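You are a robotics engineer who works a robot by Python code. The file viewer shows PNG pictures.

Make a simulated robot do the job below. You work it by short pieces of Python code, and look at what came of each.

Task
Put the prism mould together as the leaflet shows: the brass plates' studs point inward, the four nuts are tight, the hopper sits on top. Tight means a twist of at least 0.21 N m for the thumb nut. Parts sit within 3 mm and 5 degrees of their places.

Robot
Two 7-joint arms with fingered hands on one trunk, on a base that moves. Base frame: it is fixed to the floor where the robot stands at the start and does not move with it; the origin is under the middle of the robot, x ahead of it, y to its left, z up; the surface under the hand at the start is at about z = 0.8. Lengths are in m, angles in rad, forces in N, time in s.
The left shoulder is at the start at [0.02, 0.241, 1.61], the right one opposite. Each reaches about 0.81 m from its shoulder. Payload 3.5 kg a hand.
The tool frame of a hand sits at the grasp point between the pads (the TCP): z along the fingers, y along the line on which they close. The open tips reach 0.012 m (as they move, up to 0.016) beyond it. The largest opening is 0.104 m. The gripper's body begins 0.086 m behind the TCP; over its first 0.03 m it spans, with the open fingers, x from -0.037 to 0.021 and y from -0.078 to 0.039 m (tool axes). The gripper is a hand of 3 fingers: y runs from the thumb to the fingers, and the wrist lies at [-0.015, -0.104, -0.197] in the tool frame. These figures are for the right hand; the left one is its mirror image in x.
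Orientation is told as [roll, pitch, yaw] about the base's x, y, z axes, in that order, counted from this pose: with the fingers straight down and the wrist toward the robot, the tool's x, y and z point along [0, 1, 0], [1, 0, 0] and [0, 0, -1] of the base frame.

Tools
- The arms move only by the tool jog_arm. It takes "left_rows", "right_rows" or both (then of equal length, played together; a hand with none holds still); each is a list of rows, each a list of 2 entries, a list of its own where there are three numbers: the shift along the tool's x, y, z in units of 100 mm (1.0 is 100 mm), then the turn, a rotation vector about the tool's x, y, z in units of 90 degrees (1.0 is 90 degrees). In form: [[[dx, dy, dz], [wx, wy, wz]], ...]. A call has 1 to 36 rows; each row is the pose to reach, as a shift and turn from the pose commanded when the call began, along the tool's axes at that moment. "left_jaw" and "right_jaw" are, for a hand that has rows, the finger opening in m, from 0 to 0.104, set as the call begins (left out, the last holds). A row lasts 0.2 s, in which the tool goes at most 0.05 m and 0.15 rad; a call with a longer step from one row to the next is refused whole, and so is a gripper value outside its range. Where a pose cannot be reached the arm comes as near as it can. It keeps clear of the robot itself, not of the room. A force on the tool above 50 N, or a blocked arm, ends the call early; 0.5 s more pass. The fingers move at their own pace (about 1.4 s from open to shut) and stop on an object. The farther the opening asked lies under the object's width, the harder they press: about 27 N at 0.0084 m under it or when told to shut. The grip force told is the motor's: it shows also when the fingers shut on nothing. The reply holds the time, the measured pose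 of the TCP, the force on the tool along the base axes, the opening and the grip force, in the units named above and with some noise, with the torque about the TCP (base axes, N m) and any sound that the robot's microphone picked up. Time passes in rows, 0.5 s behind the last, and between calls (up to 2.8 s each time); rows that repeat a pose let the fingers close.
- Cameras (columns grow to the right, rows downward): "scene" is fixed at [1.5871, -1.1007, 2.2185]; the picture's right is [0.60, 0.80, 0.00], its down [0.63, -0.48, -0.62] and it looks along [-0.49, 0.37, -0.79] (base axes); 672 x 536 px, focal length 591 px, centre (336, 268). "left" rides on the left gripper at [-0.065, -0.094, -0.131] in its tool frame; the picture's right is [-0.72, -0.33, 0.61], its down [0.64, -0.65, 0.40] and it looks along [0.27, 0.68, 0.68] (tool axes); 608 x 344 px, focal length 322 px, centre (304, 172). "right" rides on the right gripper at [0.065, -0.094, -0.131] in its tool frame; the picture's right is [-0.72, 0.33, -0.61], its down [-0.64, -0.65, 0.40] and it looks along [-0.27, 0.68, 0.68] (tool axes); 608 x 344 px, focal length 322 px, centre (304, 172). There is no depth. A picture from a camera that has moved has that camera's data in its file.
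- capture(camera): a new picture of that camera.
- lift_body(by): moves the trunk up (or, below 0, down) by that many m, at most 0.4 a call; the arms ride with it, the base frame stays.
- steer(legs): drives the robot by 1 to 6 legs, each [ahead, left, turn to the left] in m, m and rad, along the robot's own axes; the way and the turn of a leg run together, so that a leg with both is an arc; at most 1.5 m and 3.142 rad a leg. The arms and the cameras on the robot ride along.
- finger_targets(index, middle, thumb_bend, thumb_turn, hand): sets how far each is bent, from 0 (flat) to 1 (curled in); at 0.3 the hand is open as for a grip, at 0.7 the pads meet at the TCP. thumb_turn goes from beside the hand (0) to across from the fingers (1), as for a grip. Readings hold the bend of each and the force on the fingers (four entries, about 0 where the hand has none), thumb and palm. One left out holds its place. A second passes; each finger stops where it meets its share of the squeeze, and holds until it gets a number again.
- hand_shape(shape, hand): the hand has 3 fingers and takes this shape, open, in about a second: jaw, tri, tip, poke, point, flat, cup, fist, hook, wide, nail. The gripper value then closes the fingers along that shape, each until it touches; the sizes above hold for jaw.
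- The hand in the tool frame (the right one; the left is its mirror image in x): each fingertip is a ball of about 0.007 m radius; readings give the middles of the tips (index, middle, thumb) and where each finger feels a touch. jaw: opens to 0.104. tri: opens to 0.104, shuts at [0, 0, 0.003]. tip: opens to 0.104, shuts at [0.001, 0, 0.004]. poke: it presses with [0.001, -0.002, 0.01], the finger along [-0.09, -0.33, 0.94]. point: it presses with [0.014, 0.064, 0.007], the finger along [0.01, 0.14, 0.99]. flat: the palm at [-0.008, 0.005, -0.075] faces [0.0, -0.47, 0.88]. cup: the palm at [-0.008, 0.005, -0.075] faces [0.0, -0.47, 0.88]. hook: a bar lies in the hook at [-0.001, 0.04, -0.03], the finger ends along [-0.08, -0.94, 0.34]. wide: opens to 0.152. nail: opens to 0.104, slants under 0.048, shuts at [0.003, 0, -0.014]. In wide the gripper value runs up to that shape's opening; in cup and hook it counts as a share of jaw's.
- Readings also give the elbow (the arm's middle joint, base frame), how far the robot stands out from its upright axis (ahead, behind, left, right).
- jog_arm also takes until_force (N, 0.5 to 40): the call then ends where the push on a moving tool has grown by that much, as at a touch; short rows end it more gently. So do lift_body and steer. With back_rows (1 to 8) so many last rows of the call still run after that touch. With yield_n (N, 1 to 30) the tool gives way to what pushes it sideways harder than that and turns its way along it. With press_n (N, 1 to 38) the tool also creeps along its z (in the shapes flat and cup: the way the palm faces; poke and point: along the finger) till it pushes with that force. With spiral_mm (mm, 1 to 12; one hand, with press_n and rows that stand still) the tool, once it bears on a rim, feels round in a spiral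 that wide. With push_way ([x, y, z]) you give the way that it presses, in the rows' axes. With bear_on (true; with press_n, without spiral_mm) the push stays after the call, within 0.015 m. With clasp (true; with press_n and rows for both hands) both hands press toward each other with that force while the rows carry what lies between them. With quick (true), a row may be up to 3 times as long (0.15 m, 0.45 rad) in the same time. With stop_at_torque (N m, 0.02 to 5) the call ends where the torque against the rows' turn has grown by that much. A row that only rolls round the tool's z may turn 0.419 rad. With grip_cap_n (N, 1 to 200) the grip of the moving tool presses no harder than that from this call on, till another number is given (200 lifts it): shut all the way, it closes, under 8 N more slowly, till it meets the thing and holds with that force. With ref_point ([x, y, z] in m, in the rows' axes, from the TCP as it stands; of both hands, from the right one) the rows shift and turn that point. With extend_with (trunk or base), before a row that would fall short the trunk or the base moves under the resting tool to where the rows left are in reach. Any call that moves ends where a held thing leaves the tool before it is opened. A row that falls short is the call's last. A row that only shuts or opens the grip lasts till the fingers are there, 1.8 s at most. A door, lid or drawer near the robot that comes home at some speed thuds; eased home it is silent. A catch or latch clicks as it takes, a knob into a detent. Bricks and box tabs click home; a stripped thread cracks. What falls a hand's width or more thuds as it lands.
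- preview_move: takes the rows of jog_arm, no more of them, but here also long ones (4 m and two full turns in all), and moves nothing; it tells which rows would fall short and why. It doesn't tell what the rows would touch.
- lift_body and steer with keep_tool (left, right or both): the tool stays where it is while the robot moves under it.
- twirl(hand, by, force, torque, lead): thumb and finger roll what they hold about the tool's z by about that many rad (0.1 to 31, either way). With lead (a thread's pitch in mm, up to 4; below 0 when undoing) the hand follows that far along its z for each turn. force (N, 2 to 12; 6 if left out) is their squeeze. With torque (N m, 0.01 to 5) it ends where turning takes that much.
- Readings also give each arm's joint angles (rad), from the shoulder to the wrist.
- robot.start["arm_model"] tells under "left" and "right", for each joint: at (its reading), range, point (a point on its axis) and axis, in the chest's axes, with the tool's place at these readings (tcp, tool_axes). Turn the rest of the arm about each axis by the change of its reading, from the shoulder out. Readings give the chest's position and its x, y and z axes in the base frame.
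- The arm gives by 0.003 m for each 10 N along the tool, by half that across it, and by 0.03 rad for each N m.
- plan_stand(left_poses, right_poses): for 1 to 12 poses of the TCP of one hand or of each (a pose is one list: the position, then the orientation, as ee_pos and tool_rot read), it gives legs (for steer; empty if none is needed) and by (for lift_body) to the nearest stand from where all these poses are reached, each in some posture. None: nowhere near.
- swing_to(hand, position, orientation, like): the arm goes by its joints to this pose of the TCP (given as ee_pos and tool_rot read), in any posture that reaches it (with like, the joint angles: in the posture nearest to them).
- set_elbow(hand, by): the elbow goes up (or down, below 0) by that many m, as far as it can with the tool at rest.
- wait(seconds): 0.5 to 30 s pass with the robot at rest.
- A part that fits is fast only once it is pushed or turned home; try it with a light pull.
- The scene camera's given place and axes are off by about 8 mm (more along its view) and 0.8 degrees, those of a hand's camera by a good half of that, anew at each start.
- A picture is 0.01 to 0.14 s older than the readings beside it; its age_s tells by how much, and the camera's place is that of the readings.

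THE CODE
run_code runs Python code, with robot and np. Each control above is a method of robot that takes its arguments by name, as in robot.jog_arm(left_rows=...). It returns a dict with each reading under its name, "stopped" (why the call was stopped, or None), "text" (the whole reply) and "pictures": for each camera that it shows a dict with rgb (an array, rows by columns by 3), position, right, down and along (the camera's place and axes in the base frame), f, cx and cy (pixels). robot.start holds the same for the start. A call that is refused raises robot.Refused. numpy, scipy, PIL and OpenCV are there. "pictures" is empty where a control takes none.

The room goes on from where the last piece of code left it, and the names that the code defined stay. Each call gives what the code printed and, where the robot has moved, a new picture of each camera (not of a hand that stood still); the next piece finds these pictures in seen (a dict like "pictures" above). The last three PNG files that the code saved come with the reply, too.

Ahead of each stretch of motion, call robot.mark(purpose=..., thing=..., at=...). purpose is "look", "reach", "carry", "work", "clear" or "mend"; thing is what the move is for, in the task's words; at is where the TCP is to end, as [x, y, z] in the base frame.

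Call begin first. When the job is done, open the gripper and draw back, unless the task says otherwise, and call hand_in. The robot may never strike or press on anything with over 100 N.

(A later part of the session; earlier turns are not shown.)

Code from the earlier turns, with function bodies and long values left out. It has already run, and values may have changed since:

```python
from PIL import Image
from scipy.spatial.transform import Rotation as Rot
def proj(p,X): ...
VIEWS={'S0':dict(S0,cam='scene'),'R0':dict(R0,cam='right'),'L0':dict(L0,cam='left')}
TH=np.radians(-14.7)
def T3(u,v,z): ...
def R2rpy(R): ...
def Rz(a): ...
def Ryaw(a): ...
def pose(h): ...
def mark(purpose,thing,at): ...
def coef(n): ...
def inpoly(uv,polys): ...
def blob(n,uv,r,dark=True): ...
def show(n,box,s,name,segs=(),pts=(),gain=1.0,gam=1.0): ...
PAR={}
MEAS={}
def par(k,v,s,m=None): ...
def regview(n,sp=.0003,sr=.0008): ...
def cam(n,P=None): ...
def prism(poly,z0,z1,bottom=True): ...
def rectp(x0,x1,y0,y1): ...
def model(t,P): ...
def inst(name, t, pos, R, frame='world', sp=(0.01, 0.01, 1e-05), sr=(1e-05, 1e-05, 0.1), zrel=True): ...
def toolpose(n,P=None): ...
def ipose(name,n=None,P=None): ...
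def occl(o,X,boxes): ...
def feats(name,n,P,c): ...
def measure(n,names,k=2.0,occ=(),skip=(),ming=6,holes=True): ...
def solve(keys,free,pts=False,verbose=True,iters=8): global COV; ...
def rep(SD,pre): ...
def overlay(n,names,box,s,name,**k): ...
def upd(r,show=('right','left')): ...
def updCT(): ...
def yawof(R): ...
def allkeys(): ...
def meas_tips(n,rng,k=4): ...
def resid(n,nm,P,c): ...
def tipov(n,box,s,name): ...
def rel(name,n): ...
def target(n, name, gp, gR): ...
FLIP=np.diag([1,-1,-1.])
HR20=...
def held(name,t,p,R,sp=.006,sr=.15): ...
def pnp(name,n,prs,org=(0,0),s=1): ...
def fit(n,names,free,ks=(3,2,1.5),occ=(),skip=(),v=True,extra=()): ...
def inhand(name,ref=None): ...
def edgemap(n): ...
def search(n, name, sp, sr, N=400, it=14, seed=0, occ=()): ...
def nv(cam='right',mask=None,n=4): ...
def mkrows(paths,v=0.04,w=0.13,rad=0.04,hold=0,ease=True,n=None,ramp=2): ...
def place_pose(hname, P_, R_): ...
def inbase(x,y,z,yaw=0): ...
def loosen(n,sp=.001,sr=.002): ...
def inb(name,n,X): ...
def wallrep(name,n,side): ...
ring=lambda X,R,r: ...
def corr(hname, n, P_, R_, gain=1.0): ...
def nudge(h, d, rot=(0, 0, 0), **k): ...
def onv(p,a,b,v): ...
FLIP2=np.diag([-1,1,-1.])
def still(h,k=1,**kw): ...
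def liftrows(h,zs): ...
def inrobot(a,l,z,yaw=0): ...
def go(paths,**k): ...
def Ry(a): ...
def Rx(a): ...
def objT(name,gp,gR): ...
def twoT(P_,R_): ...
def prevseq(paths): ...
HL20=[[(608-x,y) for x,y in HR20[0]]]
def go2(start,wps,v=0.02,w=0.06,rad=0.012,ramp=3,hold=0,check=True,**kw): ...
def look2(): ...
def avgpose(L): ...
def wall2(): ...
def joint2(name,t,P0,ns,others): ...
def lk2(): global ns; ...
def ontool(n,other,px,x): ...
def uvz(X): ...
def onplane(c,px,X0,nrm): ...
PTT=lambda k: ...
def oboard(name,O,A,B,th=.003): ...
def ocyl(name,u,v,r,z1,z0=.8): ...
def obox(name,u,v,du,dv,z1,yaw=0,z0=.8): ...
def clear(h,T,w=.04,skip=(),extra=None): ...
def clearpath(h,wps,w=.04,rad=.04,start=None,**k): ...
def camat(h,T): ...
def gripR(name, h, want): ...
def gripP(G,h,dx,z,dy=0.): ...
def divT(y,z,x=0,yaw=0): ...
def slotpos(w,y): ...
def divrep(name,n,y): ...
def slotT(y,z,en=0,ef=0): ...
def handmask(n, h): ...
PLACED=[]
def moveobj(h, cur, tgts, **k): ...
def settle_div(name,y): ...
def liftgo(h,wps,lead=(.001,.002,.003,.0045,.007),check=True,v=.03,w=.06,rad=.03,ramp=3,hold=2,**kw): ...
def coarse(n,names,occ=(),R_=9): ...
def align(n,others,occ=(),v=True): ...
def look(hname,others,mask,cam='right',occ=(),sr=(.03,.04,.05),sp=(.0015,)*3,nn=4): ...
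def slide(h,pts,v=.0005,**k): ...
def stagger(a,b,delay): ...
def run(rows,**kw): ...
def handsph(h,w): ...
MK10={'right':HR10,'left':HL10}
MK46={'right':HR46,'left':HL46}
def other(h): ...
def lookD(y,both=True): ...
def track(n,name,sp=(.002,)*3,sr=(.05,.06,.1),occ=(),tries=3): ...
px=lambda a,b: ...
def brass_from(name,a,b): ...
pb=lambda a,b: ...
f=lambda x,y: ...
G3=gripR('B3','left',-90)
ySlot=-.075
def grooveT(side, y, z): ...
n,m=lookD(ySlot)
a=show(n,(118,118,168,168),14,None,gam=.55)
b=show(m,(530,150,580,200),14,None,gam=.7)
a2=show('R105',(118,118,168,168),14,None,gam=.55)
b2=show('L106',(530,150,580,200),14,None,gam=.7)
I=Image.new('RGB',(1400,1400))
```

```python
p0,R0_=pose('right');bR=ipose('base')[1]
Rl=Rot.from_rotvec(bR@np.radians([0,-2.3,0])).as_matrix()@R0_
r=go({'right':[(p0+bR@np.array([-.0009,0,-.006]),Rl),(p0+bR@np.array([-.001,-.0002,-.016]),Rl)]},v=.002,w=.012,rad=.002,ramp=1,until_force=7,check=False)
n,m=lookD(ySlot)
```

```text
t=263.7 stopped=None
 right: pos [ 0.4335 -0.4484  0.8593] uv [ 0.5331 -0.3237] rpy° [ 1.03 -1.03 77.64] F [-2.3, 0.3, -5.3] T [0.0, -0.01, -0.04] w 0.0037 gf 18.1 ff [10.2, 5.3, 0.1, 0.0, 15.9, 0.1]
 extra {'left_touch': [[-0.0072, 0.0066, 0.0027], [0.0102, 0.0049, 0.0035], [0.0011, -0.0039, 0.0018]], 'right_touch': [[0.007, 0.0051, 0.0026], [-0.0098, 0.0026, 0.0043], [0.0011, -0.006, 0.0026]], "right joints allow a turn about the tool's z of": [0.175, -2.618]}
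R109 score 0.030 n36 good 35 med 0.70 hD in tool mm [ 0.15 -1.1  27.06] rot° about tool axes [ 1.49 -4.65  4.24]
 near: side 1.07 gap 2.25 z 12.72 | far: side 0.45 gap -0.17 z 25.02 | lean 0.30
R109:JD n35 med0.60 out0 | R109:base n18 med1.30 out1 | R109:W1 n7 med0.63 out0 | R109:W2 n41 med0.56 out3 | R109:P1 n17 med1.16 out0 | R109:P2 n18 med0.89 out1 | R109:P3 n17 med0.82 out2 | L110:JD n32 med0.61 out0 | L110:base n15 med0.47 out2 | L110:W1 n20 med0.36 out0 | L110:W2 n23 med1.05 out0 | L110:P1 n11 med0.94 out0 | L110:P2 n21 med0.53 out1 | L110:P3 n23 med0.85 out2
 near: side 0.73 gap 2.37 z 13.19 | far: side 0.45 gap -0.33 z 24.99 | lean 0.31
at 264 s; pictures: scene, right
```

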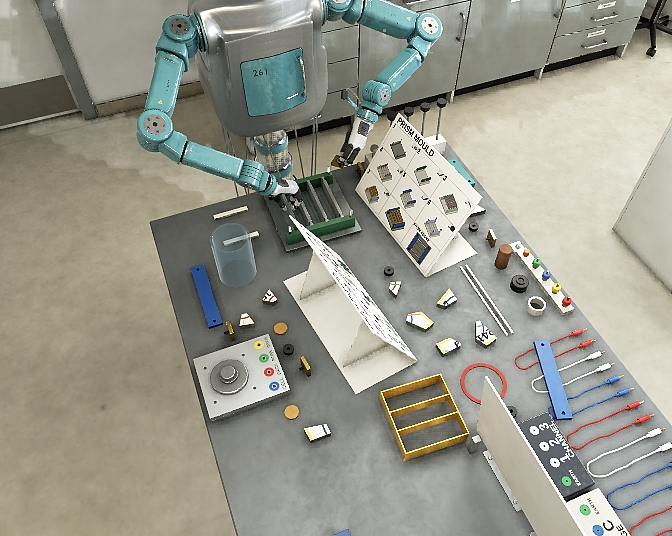

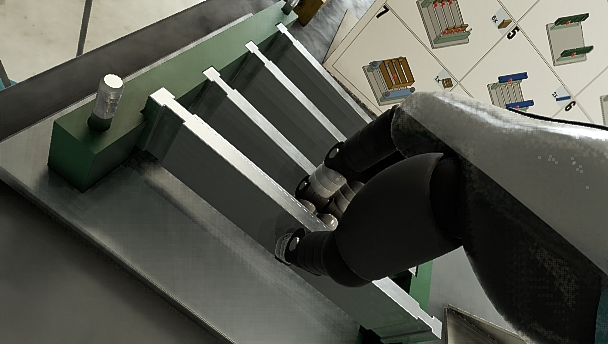

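```python
p0,R0_=pose('right')
Rl=Rot.from_rotvec(bR@np.radians([0,2.2,0])).as_matrix()@R0_
r=go({'right':[(p0+bR@np.array([-.0015,-.0003,-.003]),R0_),(p0+bR@np.array([-.0016,-.0004,-.014]),Rl),(p0+bR@np.array([-.0018,-.0004,-.0205]),Rl)]},v=.0022,w=.012,rad=.002,ramp=1,until_force=8,check=False,hold=1)
n,m=lookD(ySlot)
```

```text
t=266.8 stopped=stopped in row 12 (right hand): the force on the tool changed by as much as was asked; the commanded pose now lies on the row's line, as far along as the tool got
 right: pos [ 0.4328 -0.4479  0.8425] uv [ 0.5323 -0.3234] rpy° [ 3.09 -1.15 77.46] F [1.5, -0.3, -3.7] T [0.02, -0.02, -0.03] w 0.0036 gf 17.9 ff [10.6, 5.5, 0.1, 0.0, 16.0, 0.1]
 extra {'left_touch': [[-0.0062, 0.0068, 0.003], [0.0106, 0.0044, 0.0024], [0.0008, -0.0046, 0.0014]], 'right_touch': [[0.0069, 0.0048, 0.0029], [-0.0114, 0.0024, 0.0032], [0.0004, -0.0055, 0.0023]], "right joints allow a turn about the tool's z of": [0.175, -2.443], 'stopped in row 12 (right hand)': "the force on the tool changed by as much as was asked; the commanded pose now lies on the row's line, as far along as the tool got"}
R111 score 0.030 n34 good 32 med 0.66 hD in tool mm [ 0.1  -0.88 27.18] rot° about tool axes [ 1.19 -3.36  3.95]
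 near: side 0.78 gap -0.19 z -0.46 | far: side 0.52 gap 1.88 z 0.29 | lean 0.13
R111:JD n35 med0.63 out2 | R111:base n14 med1.10 out3 | R111:W1 n6 med1.02 out0 | R111:W2 n42 med1.24 out3 | R111:P1 n17 med0.97 out0 | R111:P2 n17 med0.70 out1 | R111:P3 n21 med0.40 out1 | L112:JD n29 med1.15 out5 | L112:base n16 med0.69 out2 | L112:W1 n20 med0.48 out0 | L112:W2 n27 med0.83 out1 | L112:P1 n14 med0.94 out1 | L112:P2 n22 med0.54 out1 | L112:P3 n23 med0.51 out2
 near: side 0.06 gap -0.21 z 0.47 | far: side 0.48 gap 1.90 z 0.26 | lean 0.13
at 267 s; pictures: scene, right
```

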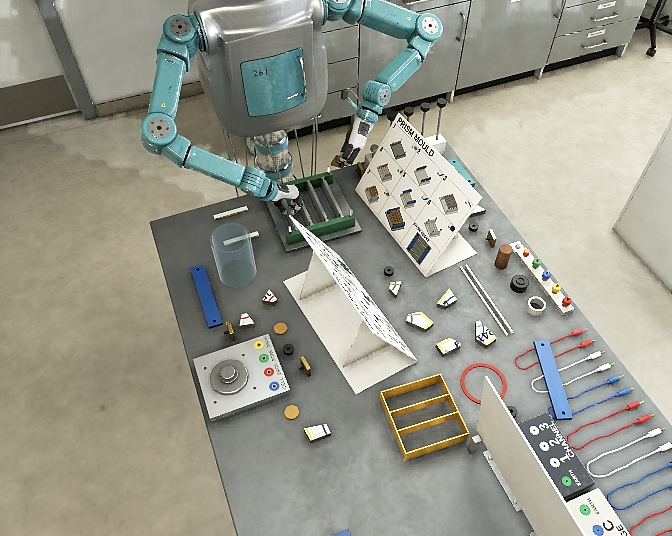

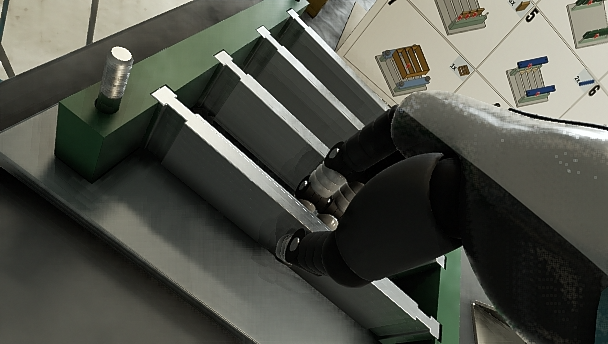

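```python
settle_div('P4',ySlot)
```

```text
at 267 s; pictures: none, as the robot has not moved
```

```python
def grooveC(side,y):
    ps=sorted(PLACED[:4],key=lambda p:abs(inb(p,None,[0,0,0])[1]-y))[:2];out=[]
    for p in ps:
        out.append(min((inb(p,None,[s*(PAR['d.G0']+PAR['d.G1'])/2,0,0]) for s in(1,-1)),key=lambda X:-side*X[0]))
    return sorted(out,key=lambda X:X[1])
def grooveT(side,y,z):
    a,b=grooveC(side,y);m=(a+b)/2;return inbase(m[0],m[1],z,np.pi/2*side+np.arctan2(-(b[0]-a[0]),b[1]-a[1]))
def brassrep(name,n,side,y):
    a,b=grooveC(side,y);E=sorted([inb(name,n,[s*PAR['d.Lk']/2,0,0]) for s in(1,-1)],key=lambda X:X[1])
    R=ipose('base')[1].T@ipose(name,n)[1]
    print(f' right end: x {1000*(E[0][0]-a[0]):.2f} z {1000*E[0][2]:.2f} | left end: x {1000*(E[1][0]-b[0]):.2f} z {1000*E[1][2]:.2f} | y {500*(E[0][1]+E[1][1]-a[1]-b[1]):.2f} (room {1000*(b[1]-a[1]-.006-PAR["d.Lk"]):.2f}) | lean x {np.degrees(R[0,2]):.1f} y {np.degrees(R[1,2]):.1f} stud {R[0,1]:.0f}')
print([np.round(grooveC(-1,y),4).tolist() for y in(.05,0,-.05)])
# the held plate, from the fingertips and the pictures so far
held('hBl','brass',np.array([-.0012,.0018,.0335]),Rz(np.radians(-9))@G3.T,sp=.002,sr=.06)
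for nn_ in('L102','L104','L106','L108','L110','L112'):pass
nL=nv('left',MK10['left'],4);track(nL,'hBl',(.0007,)*3,(.03,.03,.04),tries=2)
overlay(nL,['hBl'],(280,170,400,290),8,'b.png',gam=.8)
Tb=place_pose('hBl',*grooveT(-1,0,.047));print(uvz(Tb[0]),np.degrees(R2rpy(Tb[1]))-[0,0,np.degrees(TH)])
p0,R0_=pose('right');RV2=(T3(.535,-.36,.89),Ryaw(TH+np.radians(95)))
rr=mkrows({'right':[(p0+[0,0,.002]-bR[:,1]*.001,R0_),(p0+[0,0,.05]-bR[:,1]*.001,R0_),RV2]},v=.016,w=.05,rad=.015,ramp=3)
rl=mkrows({'left':[(Tb[0]+[0,0,.045],Tb[1]),Tb]},v=.02,w=.07,rad=.03,ramp=3,hold=2)
print(clearpath('left',[(Tb[0]+[0,0,.045],Tb[1]),Tb],.012,rad=.03,extra=np.array([[-.012,0,.024,.012],[.012,0,.024,.012]])))
rows=stagger(rl,rr,1);print(len(rows['left_rows']),robot.preview_move(**rows)['text'][:100])
```

```text
[[[-0.0856, 0.025, 0.0002], [-0.0854, 0.075, 0.0002]], [[-0.0857, -0.0251, 0.0002], [-0.0856, 0.025, 0.0002]], [[-0.0858, -0.0751, 0.0002], [-0.0857, -0.0251, 0.0002]]]
L113 score 0.028 n12 good 12 med 0.58 hBl in tool mm [ 1.67  3.18 35.4 ] rot° about tool axes [-0.4   1.82  1.34]
[ 0.4459 -0.2472  0.8959] [-1.8189  0.4221 -9.4472]
[(0.0072, 'wall-1', 20), (0.0374, 'post-11', 21), (0.0413, 'leaf1', 17), (0.0603, 'knob0', 17)]
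14 every row is in reach
left fingertips at the last pose, as now bent (base frame): [[0.377, -0.364, 0
at 267 s; pictures: scene, b.png
```

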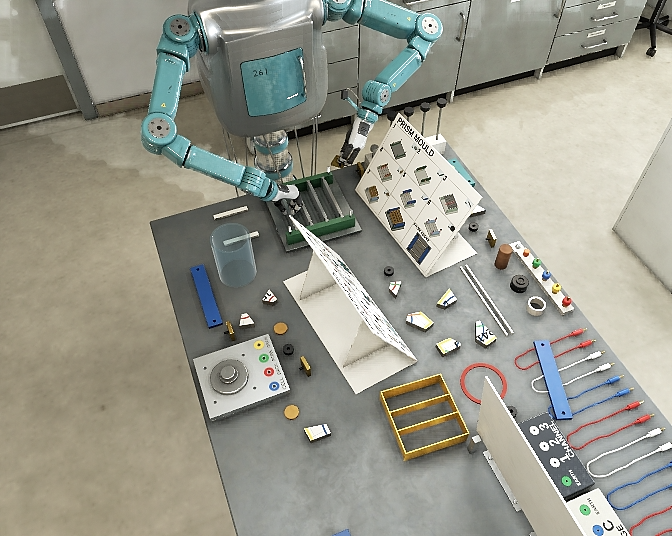

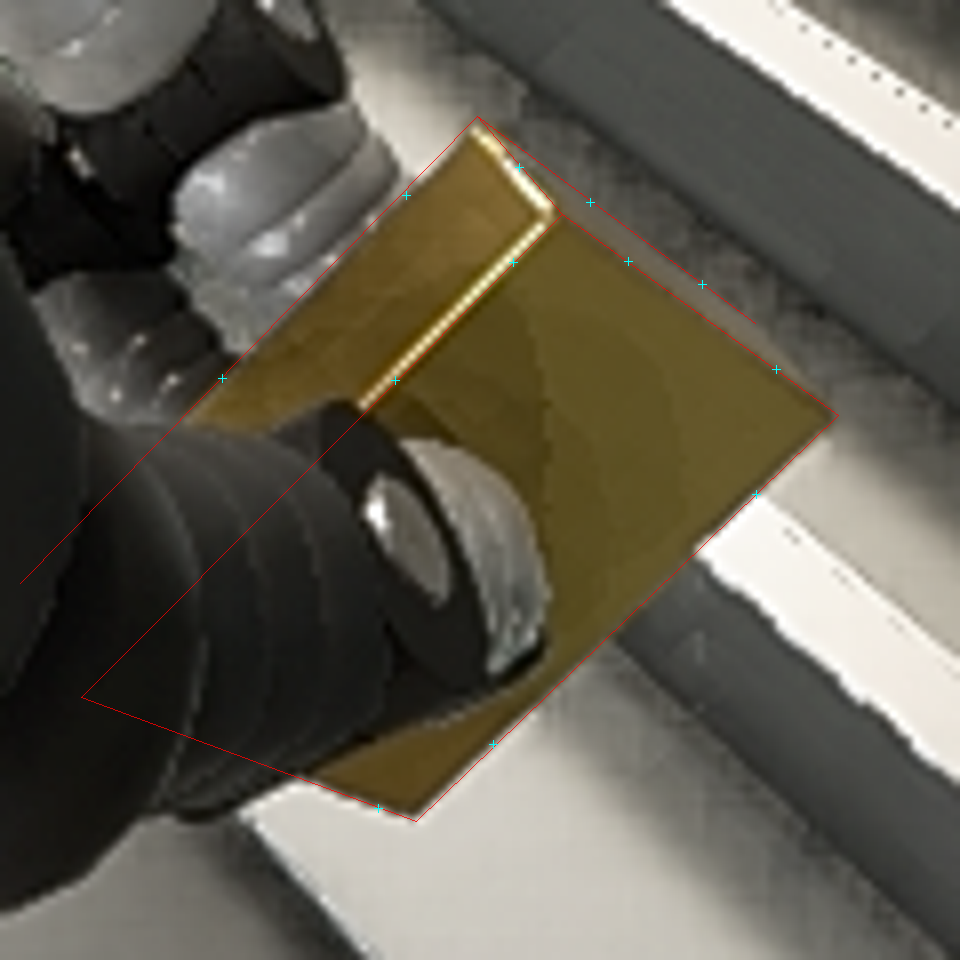

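```python
mark('carry','brass plate',Tb[0])
r=run(rows,right_jaw=.019)
MK46['left']=MK46['left_old']
STAT=['base','W1','W2','P1','P2','P3','P4']
def lookB(h,side,y,omask=None,refit=False):
    o=other(h);hb='hB'+h[0]
    n=nv(h,MK10[h],4);track(n,hb,(.0007,)*3,(.03,.03,.04),tries=2);align(n,STAT,[hb],v=False);brassrep(hb,n,side,y)
    p,R=ipose(hb,n);bp,bR=ipose('base');inst('JB','brass',bR.T@(p-bp),bR.T@R,frame='base',sp=(.005,)*3,sr=(.05,)*3)
    mk=omask or (HR20 if o=='right' else HL20)
    m=nv(o,mk,4);VIEWS[m]['mask']=mk+handmask(m,h)
    align(m,STAT,['JB'],v=False)
    for k in(4,3,2,1.5):
        for q in(n,m):measure(q,['JB'],k)
        SD=solve([(q,nm) for q in(n,m) for nm in ['JB']+STAT],['o.JB.',f'v.{n}.',f'v.{m}.'],verbose=False)
    print([(q,len(resid(q,'JB',PAR,cam(q))),np.median(np.abs(resid(q,'JB',PAR,cam(q)))).round(2)) for q in(n,m)],'sd mm',[round(SD[f'o.JB.{i}']*1000,2) for i in range(3)])
    brassrep('JB',n,side,y)
    for q,f in((n,'a.png'),(m,'b.png')):
        c_=proj(cam(q),ipose('JB')[0]+[0,0,.012]);hw=min(110,max(45,.05*322/np.linalg.norm(cam(q)['position']-ipose('JB')[0])))
        overlay(q,['JB']+STAT[1:],(c_[0]-hw,c_[1]-hw*.85,c_[0]+hw,c_[1]+hw*.85),500/hw,f,gam=.65)
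    return n,m
n,m=lookB('left',-1,0)
```

```text
t=269.7 stopped=None
 left: pos [ 0.3688 -0.3541  0.8971] uv [ 0.4466 -0.2489] rpy° [ -1.72   0.34 -24.29] F [0.0, -0.5, -0.9] T [0.0, 0.02, -0.04] w 0.0091 gf 13.2 ff [5.1, 4.8, 0.1, 0.0, 9.9, 0.0]
 right: pos [ 0.4258 -0.4851  0.8887] uv [ 0.535  -0.3612] rpy° [-0.06  0.29 80.33] F [0.0, -0.1, 0.4] T [-0.01, -0.02, 0.03] w 0.0205 gf 0.0 ff [0.1, 0.0, 0.0, 0.1, 0.0, 0.1]
 extra {'left_mean force': [-0.06, 0.12, -1.67], 'left_touch': [[-0.007, 0.007, 0.0032], [0.0101, 0.0053, 0.002], [0.0001, -0.0048, 0.0015]], 'right_mean force': [-0.1, -0.25, 0.27], "left joints allow a turn about the tool's z of": [1.396, -0.524], "right joints allow a turn about the tool's z of": [0.349, -2.618]}
L114 score 0.030 n10 good 8 med 1.00 hBl in tool mm [ 0.88  2.77 35.27] rot° about tool axes [ 0.8   4.23 -1.16]
 right end: x 0.57 z 46.09 | left end: x -1.15 z 48.02 | y -2.33 (room 1.78) | lean x 0.8 y -2.6 stud 1
[('L114', 10, np.float64(1.19)), ('R115', 12, np.float64(0.83))] sd mm [np.float64(0.18), np.float64(0.11), np.float64(0.15)]
 right end: x -0.54 z 47.39 | left end: x -1.16 z 48.92 | y -2.75 (room 1.78) | lean x 0.7 y -2.1 stud 1
at 270 s; pictures: scene, right, left, a.png, b.png
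```

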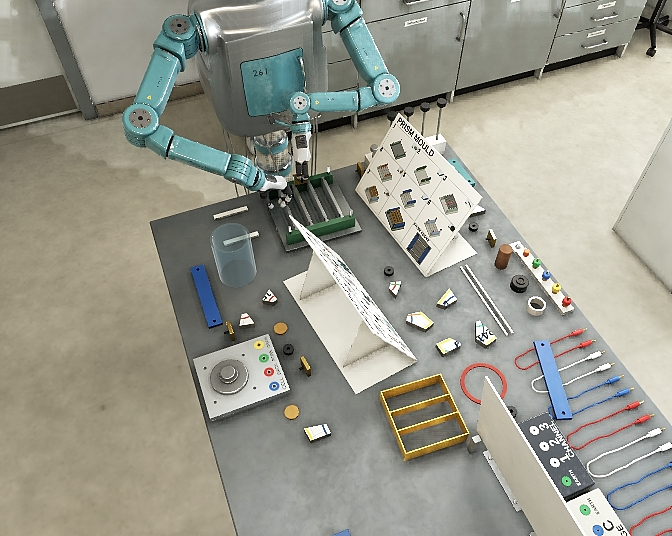

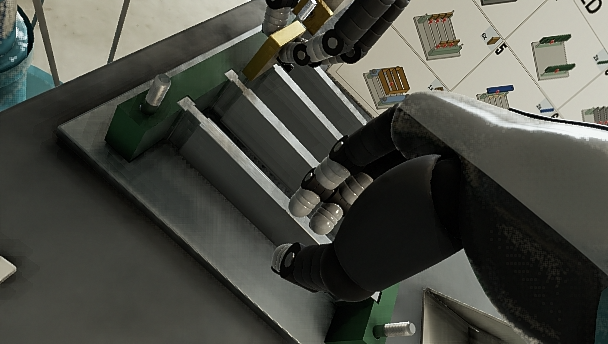

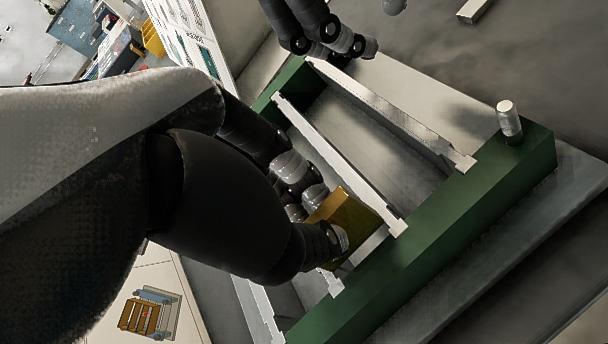

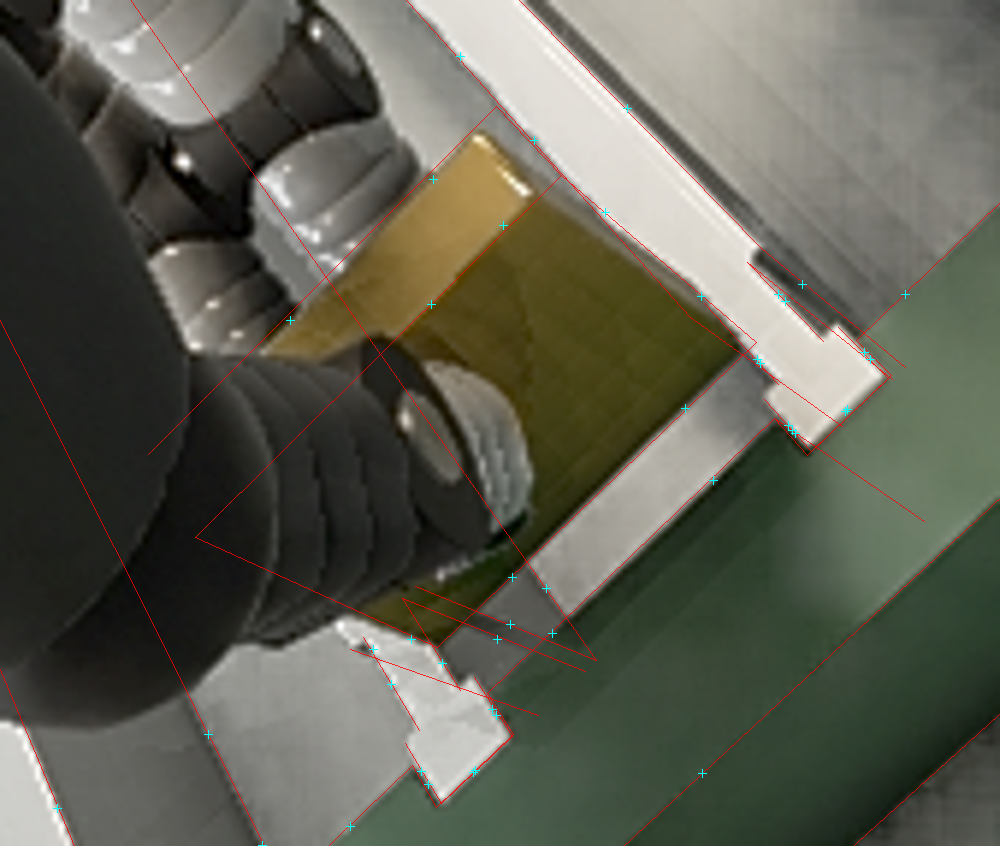

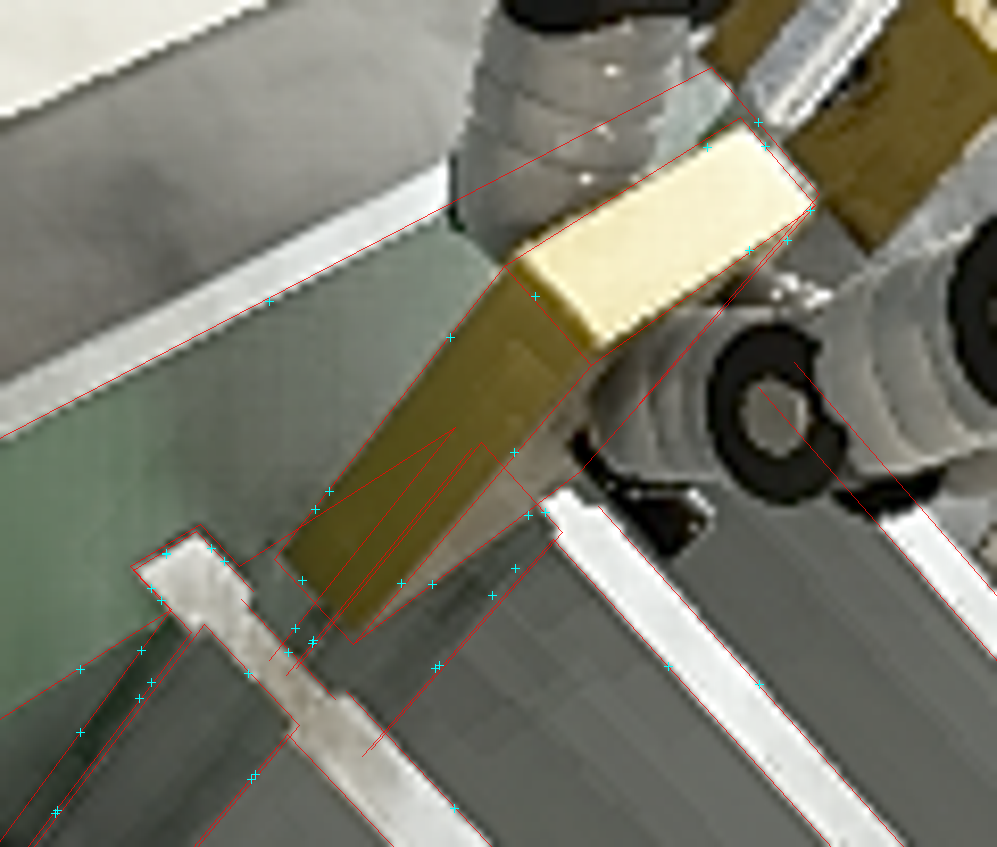

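```python
def jointB(n,m,side,y,keep=None,ks=(3,2,1.5),files=True):
    for k in ks:
        measure(m,['JB'],k)
        if keep:MEAS[n,'JB']=MEAS[keep]
        else:measure(n,['JB'],min(k,1.5))
        SD=solve([(q,nm) for q in(n,m) for nm in ['JB']+STAT],['o.JB.',f'v.{n}.',f'v.{m}.'],verbose=False)
    print([(q,len(resid(q,'JB',PAR,cam(q))),float(np.median(np.abs(resid(q,'JB',PAR,cam(q)))).round(2))) for q in(n,m)],'sd mm',[round(float(SD[f'o.JB.{i}'])*1000,2) for i in range(3)])
    brassrep('JB',n,side,y)
    h=VIEWS[n]['cam'];p,R=rel('JB',n);held('hB'+h[0],'brass',p,R,sp=.002,sr=.06);print('in tool',(p*1000).round(1),np.degrees(Rot.from_matrix(R@(FLIP if R[1,1]*FLIP[1,1]>0 else FLIP2)).as_rotvec()).round(1))
    for q,f in((n,'a.png'),(m,'b.png')):
        c_=proj(cam(q),ipose('JB')[0]+[0,0,.012]);hw=int(min(110,max(45,.05*322/np.linalg.norm(cam(q)['position']-ipose('JB')[0]))))
        if files:overlay(q,['JB']+[s for s in STAT if s[0]=='P'],(c_[0]-hw,c_[1]-hw*.85,c_[0]+hw,c_[1]+hw*.85),450/hw,f,gam=.65)
jointB(n,m,-1,0,keep=('L113','hBl'))
```

```text
[('L114', 12, 0.58), ('R115', 11, 0.53)] sd mm [0.14, 0.11, 0.15]
 right end: x -0.54 z 47.93 | left end: x -0.44 z 47.84 | y -1.80 (room 1.78) | lean x -0.2 y 0.1 stud 1
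in tool [ 1.4  2.5 34.4] [-0.6  1.6 -7.7]
at 270 s; pictures: a.png, b.png
```

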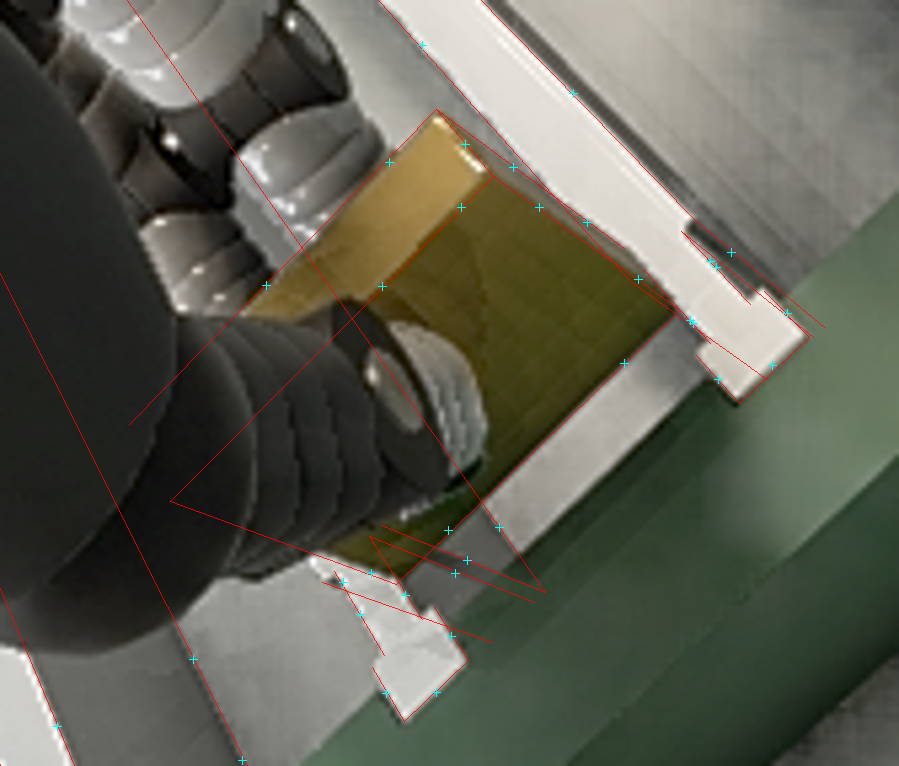

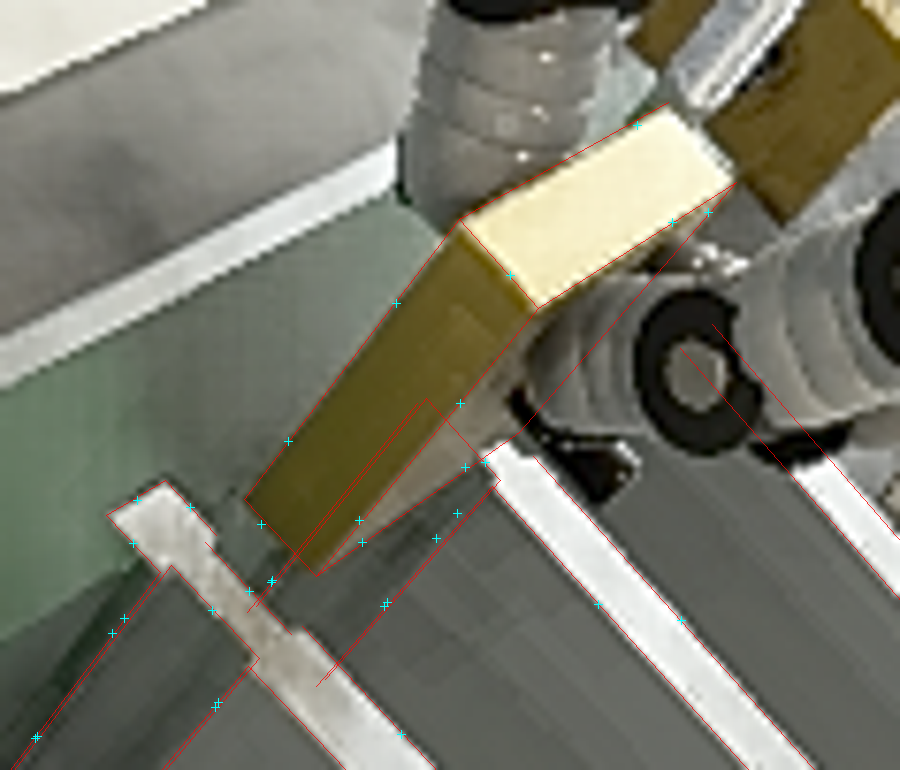

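```python
def lookB(h,side,y,keep=None,omask=None):
    o=other(h);hb='hB'+h[0]
    n=nv(h,MK10[h],4);align(n,STAT,[hb],v=False)
    p,R=ipose(hb,n);bp,bR=ipose('base');inst('JB','brass',bR.T@(p-bp),bR.T@R,frame='base',sp=(.005,)*3,sr=(.05,)*3)
    mk=omask or (HR20 if o=='right' else HL20)
    m=nv(o,mk,4);VIEWS[m]['mask']=mk+handmask(m,h)
    align(m,STAT,['JB'],v=False);jointB(n,m,side,y,keep);return n,m
r=moveobj('left',ipose('JB'),[grooveT(-1,0,.045),grooveT(-1,0,.0412)],v=.0015,w=.01,rad=.001,ramp=1,hold=1,check=False)
n,m=lookB('left',-1,0,keep=('L113','hBl'))
```

```text
t=271.3 stopped=None
 left: pos [ 0.3702 -0.3521  0.8901] uv [ 0.4474 -0.2466] rpy° [ -1.78   0.29 -24.29] F [0.1, 0.1, -1.6] T [-0.05, -0.01, -0.03] w 0.0091 gf 12.9 ff [5.1, 4.8, 0.1, 0.1, 9.9, 0.1]
 extra {'left_touch': [[-0.0066, 0.0067, 0.0039], [0.0105, 0.0053, 0.0027], [-0.0003, -0.0039, 0.0021]], "left joints allow a turn about the tool's z of": [1.396, -0.524]}
[('L116', 12, 0.52), ('R117', 11, 0.8)] sd mm [0.13, 0.11, 0.14]
 right end: x 0.42 z 42.38 | left end: x 0.60 z 42.15 | y -0.07 (room 1.78) | lean x -0.1 y 0.3 stud 1
in tool [ 1.3  2.6 34.6] [-0.6  1.5 -7.6]
at 271 s; pictures: scene, left, a.png, b.png
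```

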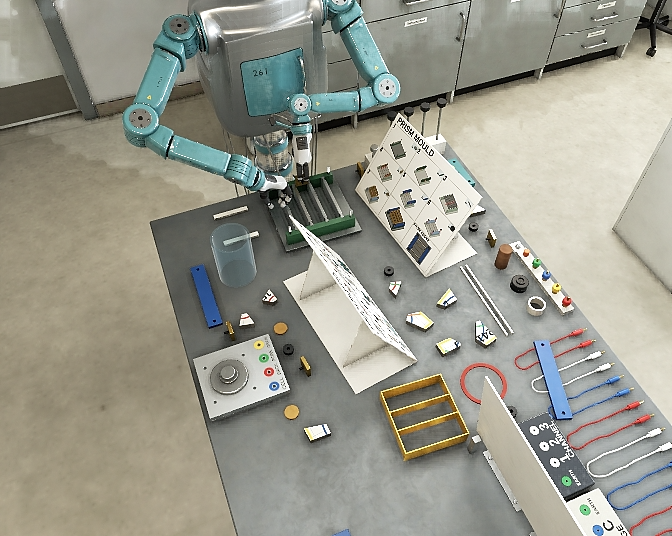

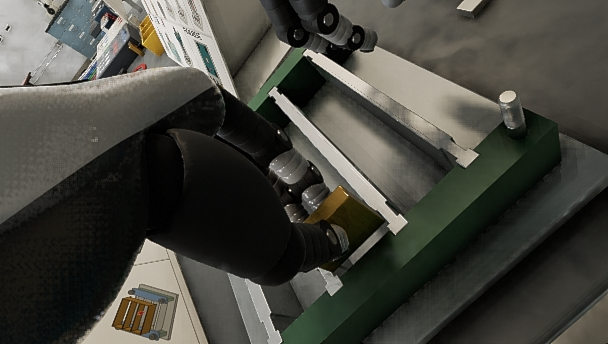

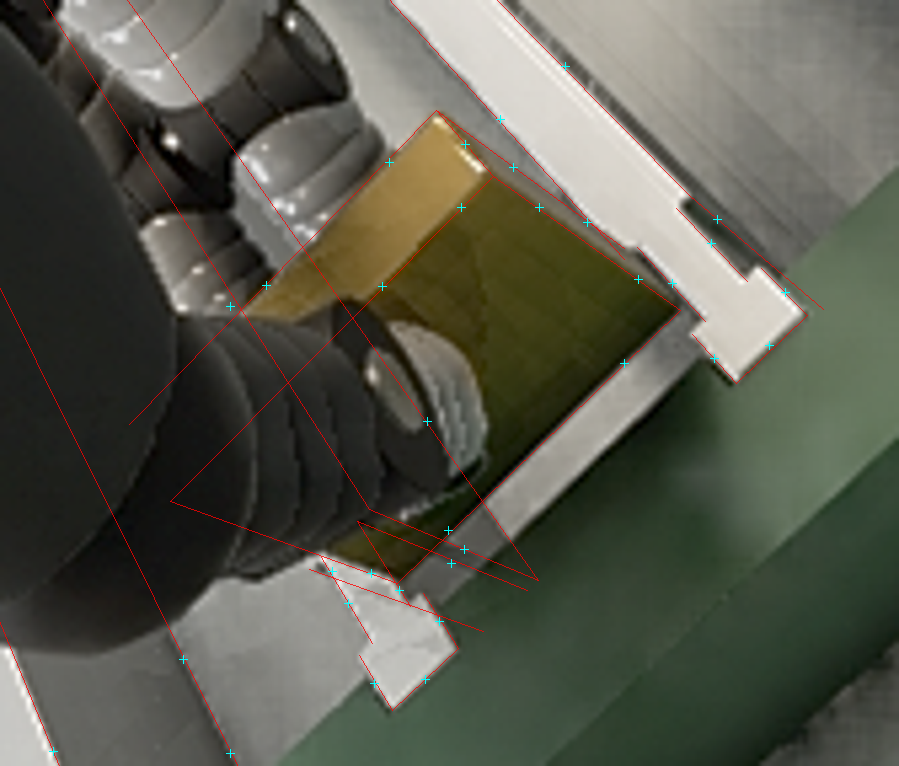

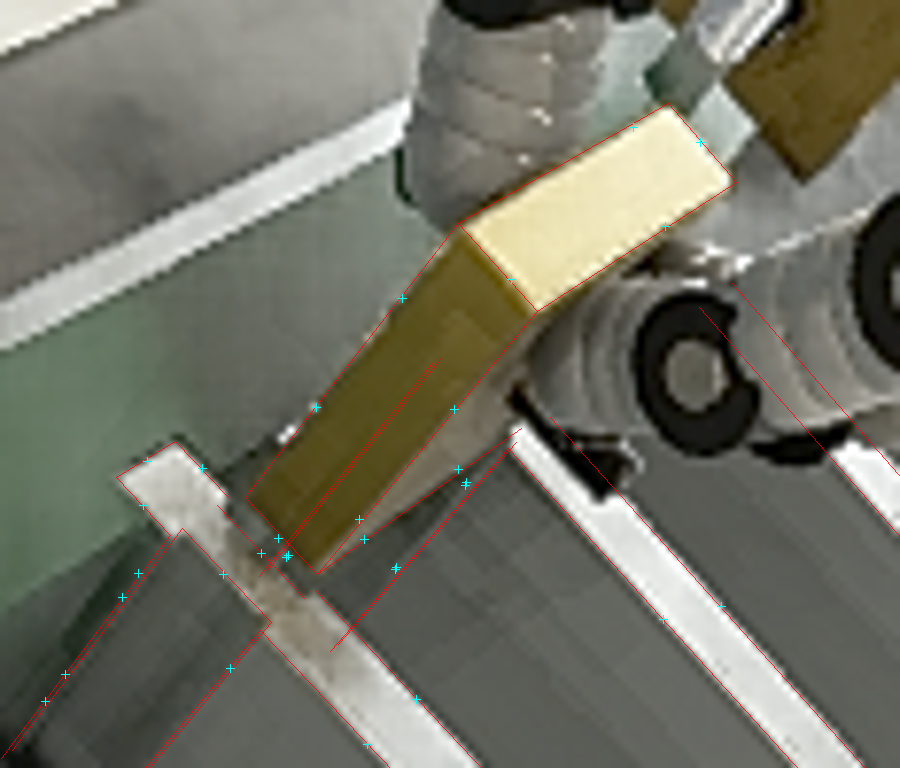

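```python
r=slide('left',[(-.4,0,-2),(-.4,0,-6),(-.4,0,-25.5)],v=.003,until_force=3)
n,m=lookB('left',-1,0,keep=('L113','hBl'))
```

```text
t=274.2 stopped=stopped in row 10 (left hand): the force on the tool changed by as much as was asked; the commanded pose now lies on the row's line, as far along as the tool got
 left: pos [ 0.3702 -0.3524  0.8638] uv [ 0.4475 -0.2469] rpy° [ -1.66   0.46 -24.35] F [-0.2, -0.1, 0.2] T [-0.06, 0.04, 0.01] w 0.0097 gf 13.0 ff [5.3, 4.8, 0.0, 0.0, 11.9, 0.0]
 extra {'left_touch': [[-0.0073, 0.0081, 0.0025], [0.0095, 0.0048, 0.0032], [-0.0002, -0.0057, 0.0033]], "left joints allow a turn about the tool's z of": [1.396, -0.698], 'stopped in row 10 (left hand)': "the force on the tool changed by as much as was asked; the commanded pose now lies on the row's line, as far along as the tool got"}
[('L118', 12, 0.67), ('R119', 8, 0.45)] sd mm [0.13, 0.13, 0.15]
 right end: x 0.06 z 17.44 | left end: x 0.30 z 17.27 | y -0.22 (room 1.78) | lean x -0.2 y 0.2 stud 1
in tool [ 1.4  2.7 34.6] [-0.7  1.6 -7.5]
at 274 s; pictures: scene, left, a.png, b.png
```

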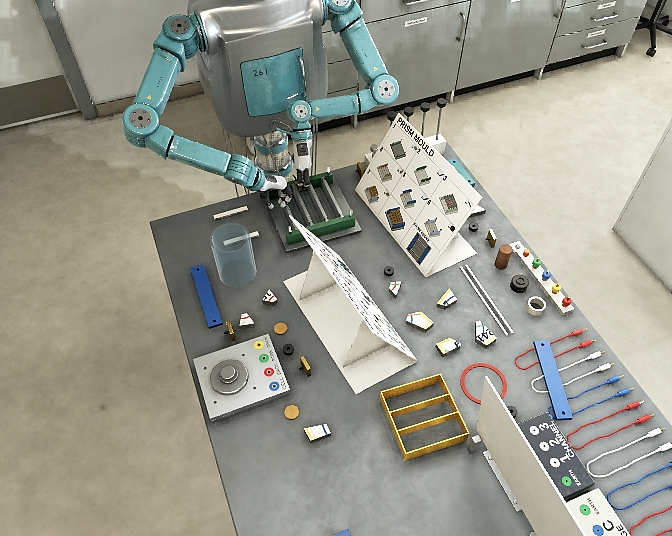

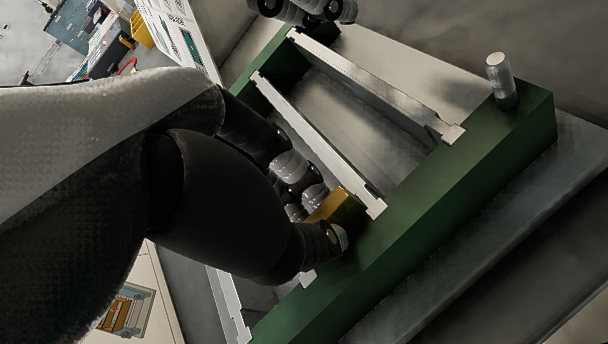

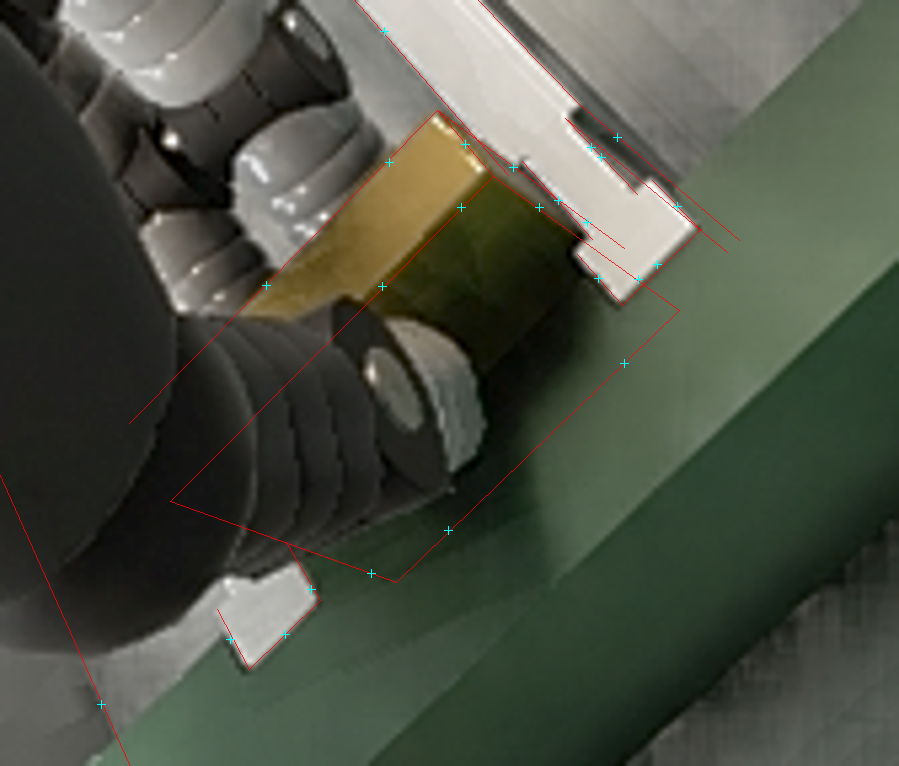

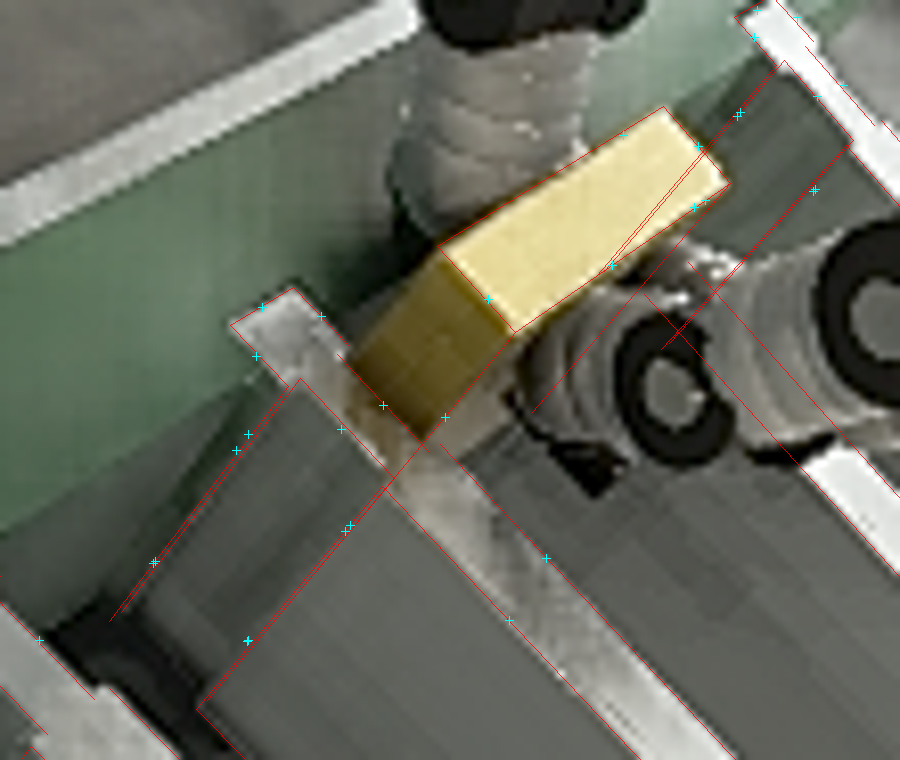

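```python
mark('clear','brass plate',pose('left')[0]+[0,0,.025])
r=run({'left_rows':liftrows('left',(.0005,.001,.001,.005,.013,.021,.025))},left_jaw=.022)
print(r['text'][-300:])
def seatB(name,side,y,views):
    P_,R_=grooveT(side,y,0.0002);bp,bR=ipose('base');inst(name,'brass',bR.T@(P_-bp),bR.T@R_,frame='base',sp=(.002,.002,.004),sr=(.03,.03,.03))
    for q in views:align(q,STAT,[name],v=False)
    for k in(3,2,1.5):
        for q in views:measure(q,[name],k,occ=STAT)
        solve([(q,nm) for q in views for nm in [name]+STAT],[f'o.{name}.']+[f'v.{q}.' for q in views],verbose=False)
    print([(q,len(resid(q,name,PAR,cam(q)))) for q in views]);brassrep(name,None,side,y)
    for q,f in zip(views,('a.png','b.png')):
        c_=proj(cam(q),ipose(name)[0]+[0,0,.03]);hw=60
        overlay(q,[name],(c_[0]-hw,c_[1]-hw*.75,c_[0]+hw,c_[1]+hw*.75),7,f,gam=.6)
n=nv('left',HL20,4);m=nv('right',HR20,4);VIEWS[m]['mask']=HR20+handmask(m,'left')
seatB('K1',-1,0,[n,m])
```

```text
t=276.7 stopped=None
 left: pos [ 0.3693 -0.3522  0.8908] uv [ 0.4466 -0.247 ] rpy° [ -1.83   0.29 -24.35] F [-0.9, 1.2, -0.5] T [-0.02, 0.0, 0.0] w 0.0239 gf 0.0 ff [0.1, 0.1, 0.0, 0.0, 0.0, 0.1]
 extra {"left joints allow a turn about the tool's z of": [1.396, -0.524]}
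out the tool's z of: [1.396, -0.524]
trunk travel left (down, up): [-0.383, 0.371]
robot x, y, heading: [0.0598, -0.2817, -0.213]
stands out: [0.474, 0.24, 0.372, 0.498]
chest position: [0.085, -0.2859, 1.2889]
chest axes: [[0.975, -0.2107, -0.0707], [0.2112, 0.9774, 0.0], [0.0691, -0.0149, 0.9975]]
[('L120', 5), ('R121', 7)]
 right end: x -0.98 z 0.03 | left end: x -1.41 z 1.28 | y 1.97 (room 1.78) | lean x 1.2 y -1.7 stud 1
at 277 s; pictures: scene, left, a.png, b.png
```

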